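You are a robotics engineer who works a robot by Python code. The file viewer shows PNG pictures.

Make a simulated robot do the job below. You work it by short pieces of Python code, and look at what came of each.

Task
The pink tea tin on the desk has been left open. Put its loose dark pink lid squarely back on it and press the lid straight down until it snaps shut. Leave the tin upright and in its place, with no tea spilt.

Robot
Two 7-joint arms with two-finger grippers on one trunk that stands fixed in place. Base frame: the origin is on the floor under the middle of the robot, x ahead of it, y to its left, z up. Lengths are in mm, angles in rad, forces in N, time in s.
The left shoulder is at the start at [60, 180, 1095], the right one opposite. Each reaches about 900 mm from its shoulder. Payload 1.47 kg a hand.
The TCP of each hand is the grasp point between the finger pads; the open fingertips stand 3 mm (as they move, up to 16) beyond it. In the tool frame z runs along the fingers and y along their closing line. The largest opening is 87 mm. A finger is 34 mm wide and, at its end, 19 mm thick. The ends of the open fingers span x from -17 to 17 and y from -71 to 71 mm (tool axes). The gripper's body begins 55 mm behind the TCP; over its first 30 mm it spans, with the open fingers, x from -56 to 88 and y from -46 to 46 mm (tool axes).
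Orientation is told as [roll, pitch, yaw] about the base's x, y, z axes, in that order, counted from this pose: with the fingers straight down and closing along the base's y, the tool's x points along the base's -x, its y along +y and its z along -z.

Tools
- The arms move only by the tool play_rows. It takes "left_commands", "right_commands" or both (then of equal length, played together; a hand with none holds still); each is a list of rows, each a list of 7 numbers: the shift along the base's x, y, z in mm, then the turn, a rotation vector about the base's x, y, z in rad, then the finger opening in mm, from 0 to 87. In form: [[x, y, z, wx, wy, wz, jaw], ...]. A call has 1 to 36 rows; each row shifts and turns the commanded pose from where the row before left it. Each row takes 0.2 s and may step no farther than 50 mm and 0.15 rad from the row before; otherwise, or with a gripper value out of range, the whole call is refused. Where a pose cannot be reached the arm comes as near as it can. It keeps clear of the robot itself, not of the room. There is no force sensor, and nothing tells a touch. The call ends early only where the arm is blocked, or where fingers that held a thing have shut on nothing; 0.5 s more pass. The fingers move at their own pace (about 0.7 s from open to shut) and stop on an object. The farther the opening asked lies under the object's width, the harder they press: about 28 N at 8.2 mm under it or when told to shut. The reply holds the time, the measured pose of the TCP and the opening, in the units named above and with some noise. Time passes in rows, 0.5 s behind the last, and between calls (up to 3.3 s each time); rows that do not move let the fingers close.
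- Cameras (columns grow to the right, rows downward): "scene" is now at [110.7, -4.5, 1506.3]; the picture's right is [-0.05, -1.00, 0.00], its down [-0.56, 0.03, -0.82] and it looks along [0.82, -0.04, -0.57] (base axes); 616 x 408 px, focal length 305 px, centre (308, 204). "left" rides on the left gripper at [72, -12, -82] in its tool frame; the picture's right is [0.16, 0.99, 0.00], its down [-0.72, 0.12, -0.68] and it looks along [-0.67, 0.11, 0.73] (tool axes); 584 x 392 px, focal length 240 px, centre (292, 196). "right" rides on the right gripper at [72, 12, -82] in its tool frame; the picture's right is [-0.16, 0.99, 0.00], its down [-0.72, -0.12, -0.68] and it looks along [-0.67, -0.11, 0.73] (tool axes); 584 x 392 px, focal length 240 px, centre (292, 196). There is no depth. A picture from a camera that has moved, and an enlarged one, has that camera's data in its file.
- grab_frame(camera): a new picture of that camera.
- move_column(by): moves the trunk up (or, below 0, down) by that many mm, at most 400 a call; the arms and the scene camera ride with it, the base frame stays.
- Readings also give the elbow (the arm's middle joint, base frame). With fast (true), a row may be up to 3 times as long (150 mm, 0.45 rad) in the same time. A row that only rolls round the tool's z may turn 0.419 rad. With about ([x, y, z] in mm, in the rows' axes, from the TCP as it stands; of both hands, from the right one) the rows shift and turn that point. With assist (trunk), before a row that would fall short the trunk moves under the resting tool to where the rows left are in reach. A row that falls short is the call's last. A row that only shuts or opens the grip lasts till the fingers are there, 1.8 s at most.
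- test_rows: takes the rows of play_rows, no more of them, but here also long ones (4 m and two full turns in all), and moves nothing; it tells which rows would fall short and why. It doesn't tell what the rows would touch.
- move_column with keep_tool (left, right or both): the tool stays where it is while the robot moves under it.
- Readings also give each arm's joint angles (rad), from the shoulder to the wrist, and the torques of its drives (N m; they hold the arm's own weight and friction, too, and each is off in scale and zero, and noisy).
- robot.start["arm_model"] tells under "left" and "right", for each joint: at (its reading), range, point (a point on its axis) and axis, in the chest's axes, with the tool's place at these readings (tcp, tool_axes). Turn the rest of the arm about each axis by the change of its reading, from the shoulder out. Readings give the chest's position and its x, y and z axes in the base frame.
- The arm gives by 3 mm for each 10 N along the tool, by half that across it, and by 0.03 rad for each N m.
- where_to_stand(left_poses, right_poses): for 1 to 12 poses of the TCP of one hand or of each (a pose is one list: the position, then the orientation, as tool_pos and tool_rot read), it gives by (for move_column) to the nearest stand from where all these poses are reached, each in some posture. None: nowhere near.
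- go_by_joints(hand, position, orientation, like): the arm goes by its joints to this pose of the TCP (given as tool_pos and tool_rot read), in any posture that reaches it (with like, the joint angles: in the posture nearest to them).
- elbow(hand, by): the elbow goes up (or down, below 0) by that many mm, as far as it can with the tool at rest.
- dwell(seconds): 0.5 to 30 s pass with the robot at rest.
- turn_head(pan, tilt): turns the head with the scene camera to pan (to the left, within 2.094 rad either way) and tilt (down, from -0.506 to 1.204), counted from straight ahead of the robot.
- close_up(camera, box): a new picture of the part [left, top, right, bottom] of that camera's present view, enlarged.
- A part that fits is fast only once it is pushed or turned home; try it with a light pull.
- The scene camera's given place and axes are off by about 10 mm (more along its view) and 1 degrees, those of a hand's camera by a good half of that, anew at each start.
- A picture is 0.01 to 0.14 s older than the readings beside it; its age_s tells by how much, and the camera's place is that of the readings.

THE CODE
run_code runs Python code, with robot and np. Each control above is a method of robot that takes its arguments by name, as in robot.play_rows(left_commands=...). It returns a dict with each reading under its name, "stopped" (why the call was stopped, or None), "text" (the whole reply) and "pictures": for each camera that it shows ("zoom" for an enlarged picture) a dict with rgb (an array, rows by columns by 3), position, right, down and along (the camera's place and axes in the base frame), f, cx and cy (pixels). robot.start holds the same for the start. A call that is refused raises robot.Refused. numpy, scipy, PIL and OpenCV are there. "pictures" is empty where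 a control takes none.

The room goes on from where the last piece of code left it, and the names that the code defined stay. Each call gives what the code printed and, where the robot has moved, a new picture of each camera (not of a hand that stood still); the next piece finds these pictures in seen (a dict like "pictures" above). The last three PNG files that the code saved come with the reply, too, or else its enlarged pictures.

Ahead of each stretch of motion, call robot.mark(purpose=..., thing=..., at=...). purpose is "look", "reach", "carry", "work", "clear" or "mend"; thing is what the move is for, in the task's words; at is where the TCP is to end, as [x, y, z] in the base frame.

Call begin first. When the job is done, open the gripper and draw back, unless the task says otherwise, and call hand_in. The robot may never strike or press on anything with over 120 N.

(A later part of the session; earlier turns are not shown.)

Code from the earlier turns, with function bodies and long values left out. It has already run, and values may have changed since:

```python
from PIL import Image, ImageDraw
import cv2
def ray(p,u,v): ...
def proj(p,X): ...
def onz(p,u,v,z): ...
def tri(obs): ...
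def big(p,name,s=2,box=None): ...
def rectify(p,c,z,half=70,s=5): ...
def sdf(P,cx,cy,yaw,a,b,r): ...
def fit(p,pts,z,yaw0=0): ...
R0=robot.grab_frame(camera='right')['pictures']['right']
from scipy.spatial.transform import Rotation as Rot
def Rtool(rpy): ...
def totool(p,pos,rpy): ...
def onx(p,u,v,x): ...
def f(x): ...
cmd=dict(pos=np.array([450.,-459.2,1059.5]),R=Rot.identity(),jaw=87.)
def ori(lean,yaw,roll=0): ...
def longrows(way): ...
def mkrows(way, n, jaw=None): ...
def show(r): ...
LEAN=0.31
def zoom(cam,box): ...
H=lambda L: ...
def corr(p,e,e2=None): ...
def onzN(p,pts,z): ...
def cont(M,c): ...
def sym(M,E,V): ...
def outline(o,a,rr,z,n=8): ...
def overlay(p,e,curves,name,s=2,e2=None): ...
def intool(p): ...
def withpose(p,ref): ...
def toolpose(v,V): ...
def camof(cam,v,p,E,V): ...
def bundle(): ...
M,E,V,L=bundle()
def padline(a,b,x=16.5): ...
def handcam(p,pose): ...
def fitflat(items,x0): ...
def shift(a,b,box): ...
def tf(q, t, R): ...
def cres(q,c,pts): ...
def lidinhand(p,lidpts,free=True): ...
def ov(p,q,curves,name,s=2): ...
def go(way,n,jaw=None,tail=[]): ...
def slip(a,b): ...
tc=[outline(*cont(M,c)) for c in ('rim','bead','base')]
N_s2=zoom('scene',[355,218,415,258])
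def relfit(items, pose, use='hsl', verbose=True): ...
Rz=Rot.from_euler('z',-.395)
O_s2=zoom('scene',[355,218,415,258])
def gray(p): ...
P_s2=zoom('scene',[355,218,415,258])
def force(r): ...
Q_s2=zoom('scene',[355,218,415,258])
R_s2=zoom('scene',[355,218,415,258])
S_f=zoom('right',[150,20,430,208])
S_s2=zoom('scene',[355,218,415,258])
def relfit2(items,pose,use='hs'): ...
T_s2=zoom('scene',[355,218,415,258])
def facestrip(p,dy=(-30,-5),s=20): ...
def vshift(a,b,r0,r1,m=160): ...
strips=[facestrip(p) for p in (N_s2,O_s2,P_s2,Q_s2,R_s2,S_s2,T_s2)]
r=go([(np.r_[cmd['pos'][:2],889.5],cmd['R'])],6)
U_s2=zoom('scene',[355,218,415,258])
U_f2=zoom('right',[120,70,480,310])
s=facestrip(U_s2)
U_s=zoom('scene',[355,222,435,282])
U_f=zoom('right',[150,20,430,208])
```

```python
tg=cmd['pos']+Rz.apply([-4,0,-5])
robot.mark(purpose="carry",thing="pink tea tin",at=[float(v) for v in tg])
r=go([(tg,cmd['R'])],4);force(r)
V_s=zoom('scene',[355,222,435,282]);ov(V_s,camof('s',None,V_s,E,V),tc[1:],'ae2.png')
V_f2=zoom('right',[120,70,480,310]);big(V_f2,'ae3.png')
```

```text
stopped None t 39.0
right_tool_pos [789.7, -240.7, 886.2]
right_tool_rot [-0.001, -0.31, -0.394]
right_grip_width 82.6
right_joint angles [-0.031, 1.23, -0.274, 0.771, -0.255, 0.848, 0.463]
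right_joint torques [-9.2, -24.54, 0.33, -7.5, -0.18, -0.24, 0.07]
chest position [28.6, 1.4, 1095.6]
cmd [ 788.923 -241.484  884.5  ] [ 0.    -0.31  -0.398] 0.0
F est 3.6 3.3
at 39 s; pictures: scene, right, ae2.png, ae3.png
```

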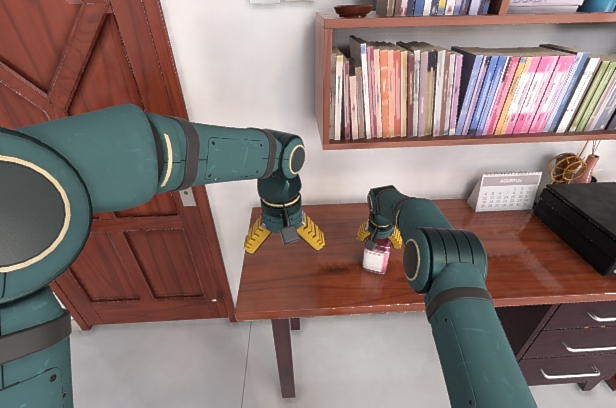

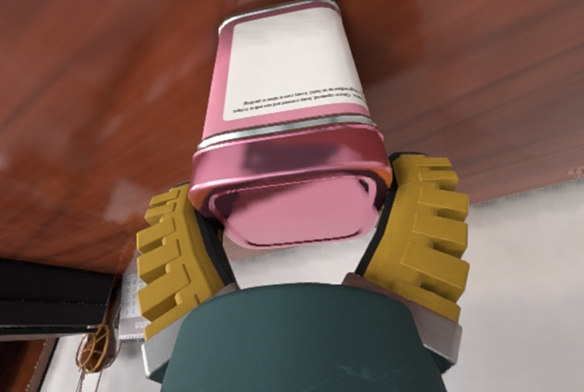

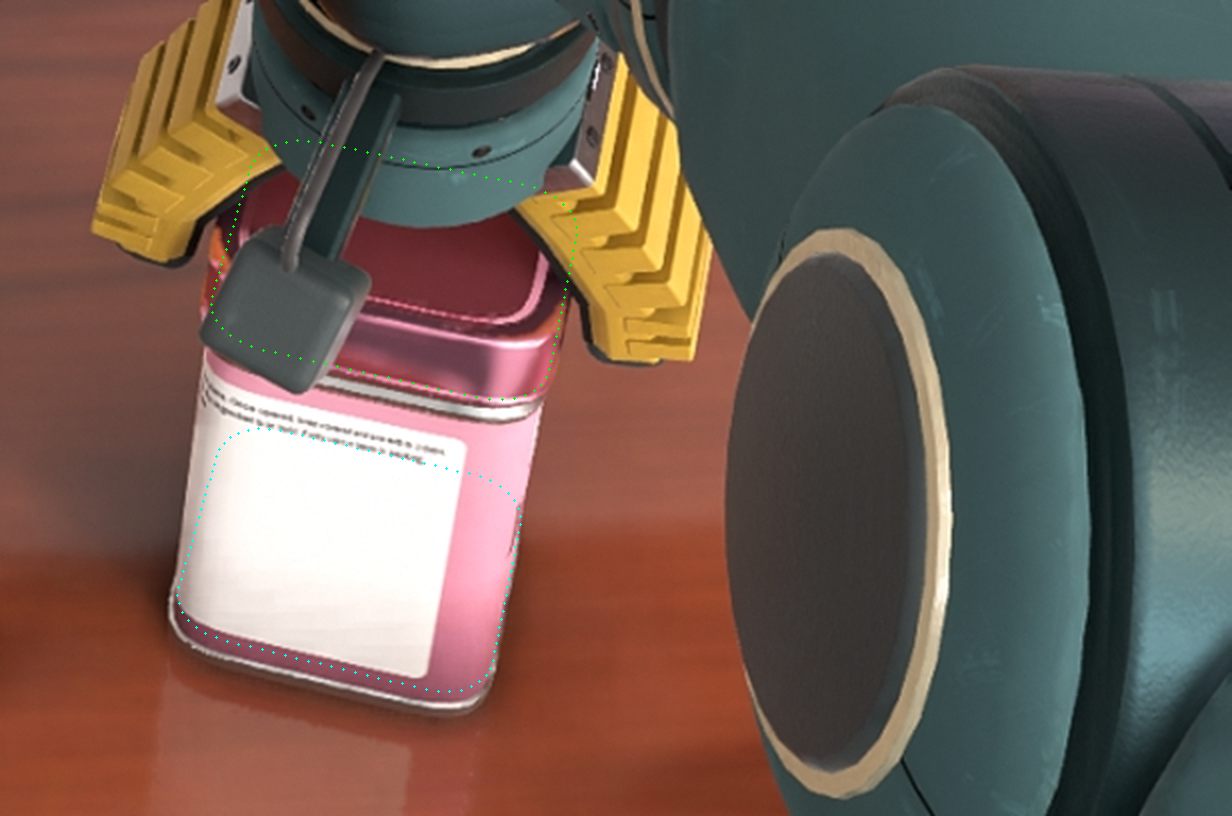

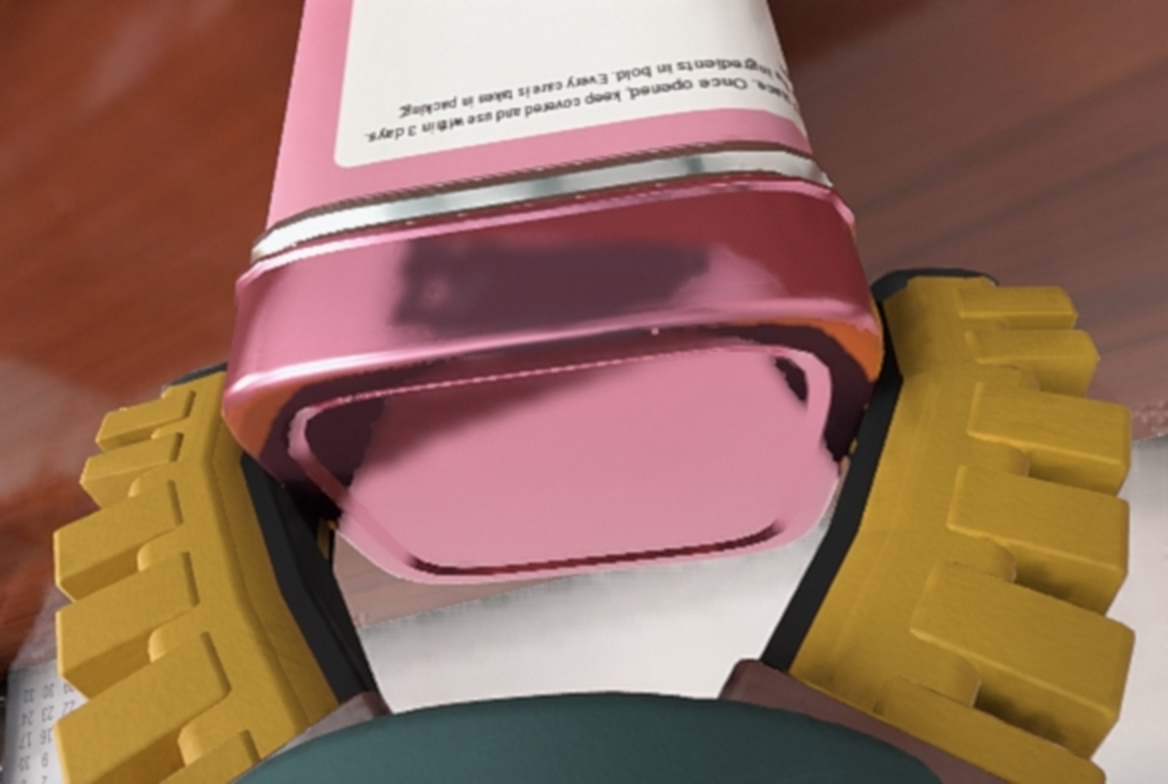

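```python
robot.mark(purpose="clear",thing="dark pink lid",at=[690,-310,1010])
way=[(cmd['pos']+Rz.apply([-10,0,50]),cmd['R']),((690,-310,1010),ori(LEAN,-.2))]
rows=[[0,0,0,0,0,0,87.]]*2+mkrows(way,9,87)
r=robot.play_rows(right_commands=rows);show(r)
pose20=(r['right_tool_pos'],r['right_tool_rot'])
W_s=zoom('scene',[340,215,440,290]);big(W_s,'af1.png')
c=proj(handcam(R0,pose20),np.array([786,-240,860.]));print(c)
W_f=zoom('right',[int(c[0]-120),max(0,int(c[1]-80)),int(c[0]+120),max(0,int(c[1]-80))+165]);big(W_f,'af2.png')
W_s2=zoom('scene',[355,218,415,258]);Image.fromarray(np.hstack(strips[3:]+[facestrip(W_s2)])).save('af3.png')
```

```text
stopped None t 42.0
right_tool_pos [689.7, -308.8, 1009.0]
right_tool_rot [-0.003, -0.318, -0.2]
right_grip_width 87.2
right_joint angles [-0.01, 0.707, -0.234, 1.361, -0.298, 0.728, 0.194]
right_joint torques [-7.91, -20.77, 2.7, -8.22, 0.01, -0.16, 0.1]
chest position [29.0, 1.1, 1095.5]
cmd [ 788.923 -241.484  884.5  ] [ 0.    -0.31  -0.398] 0.0
[377.982 101.067]
at 42 s; pictures: scene, right, af1.png, af2.png, af3.png
```

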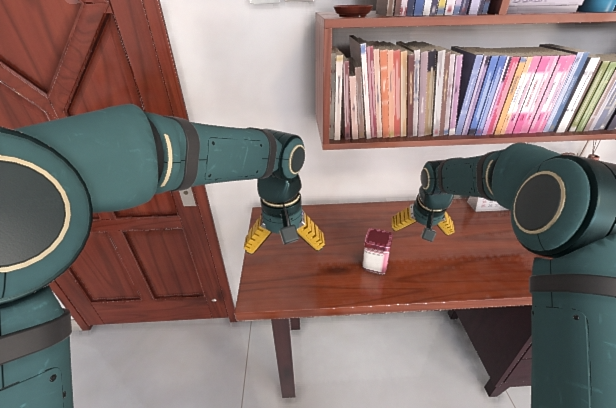

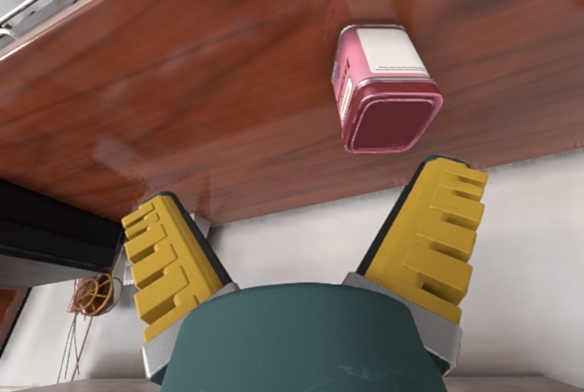

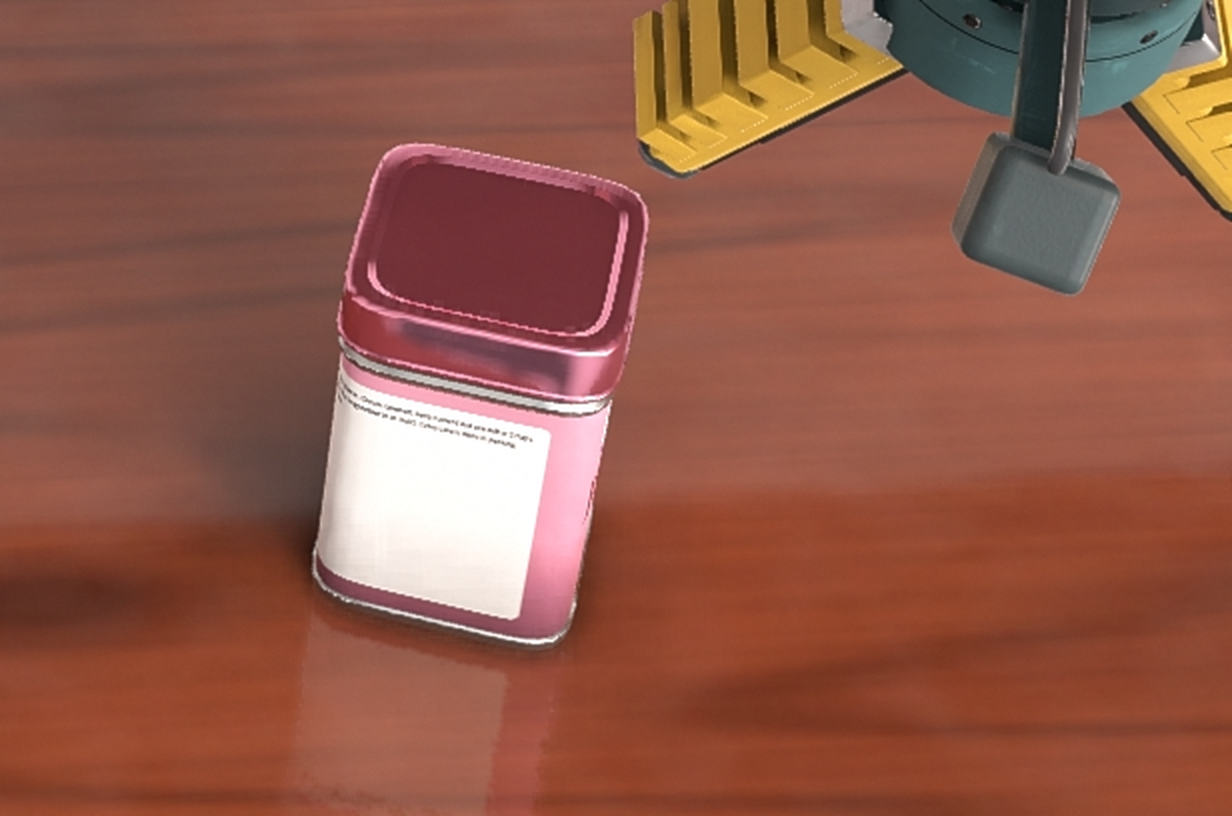

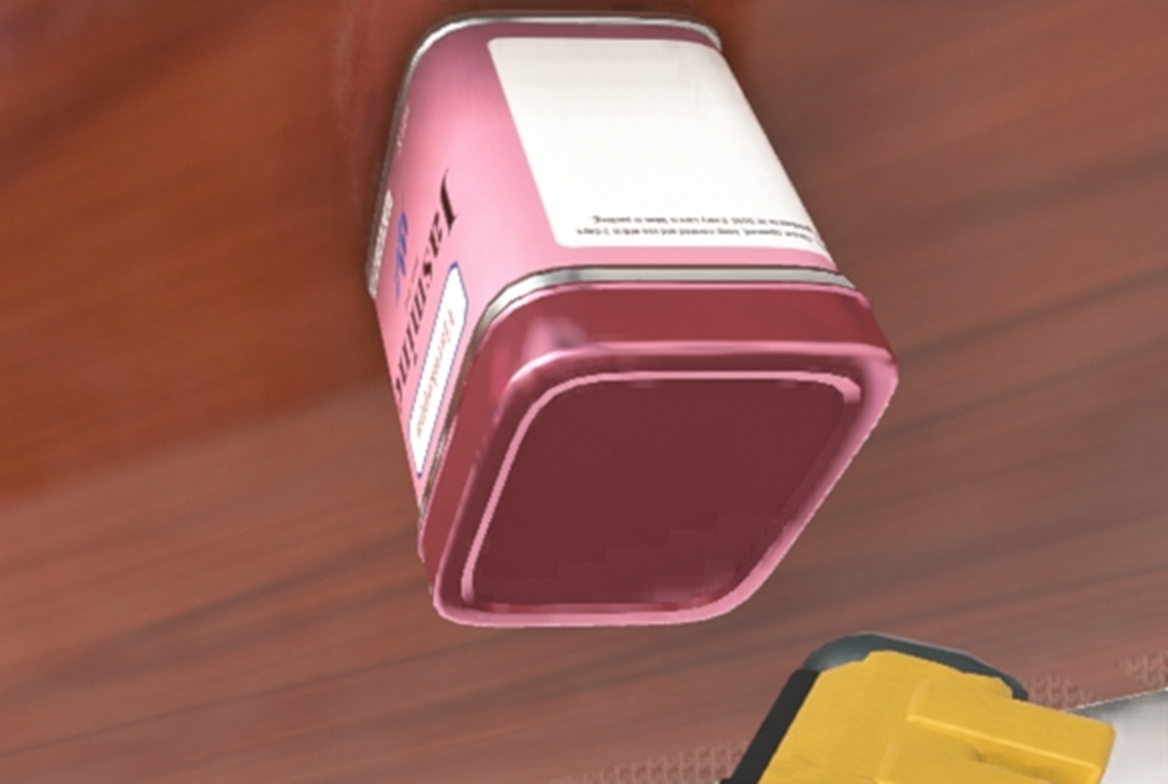

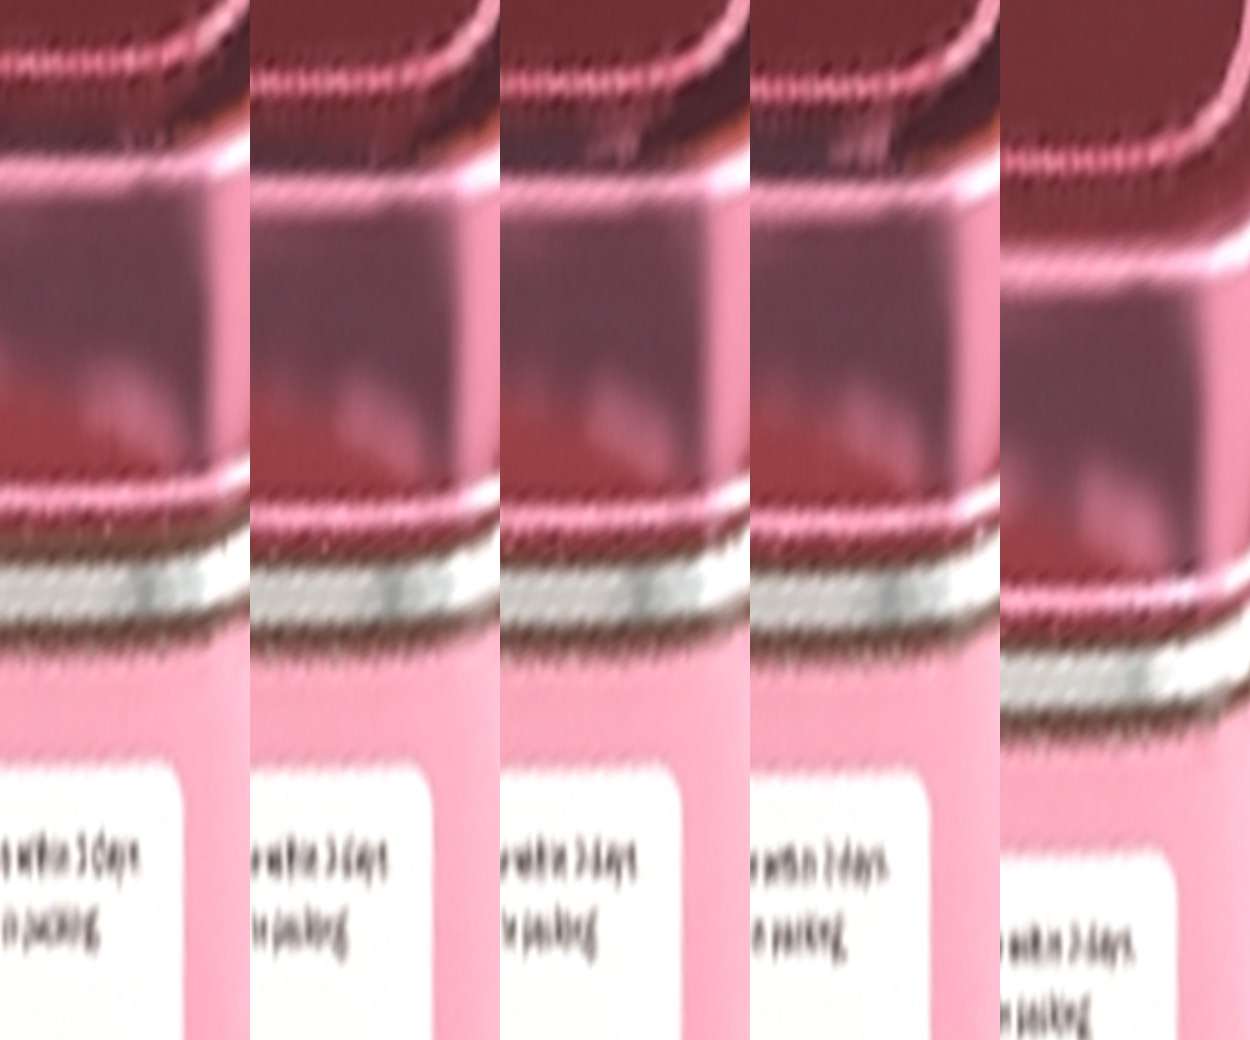

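Request:
hand_in()

```text
Handed in.
```

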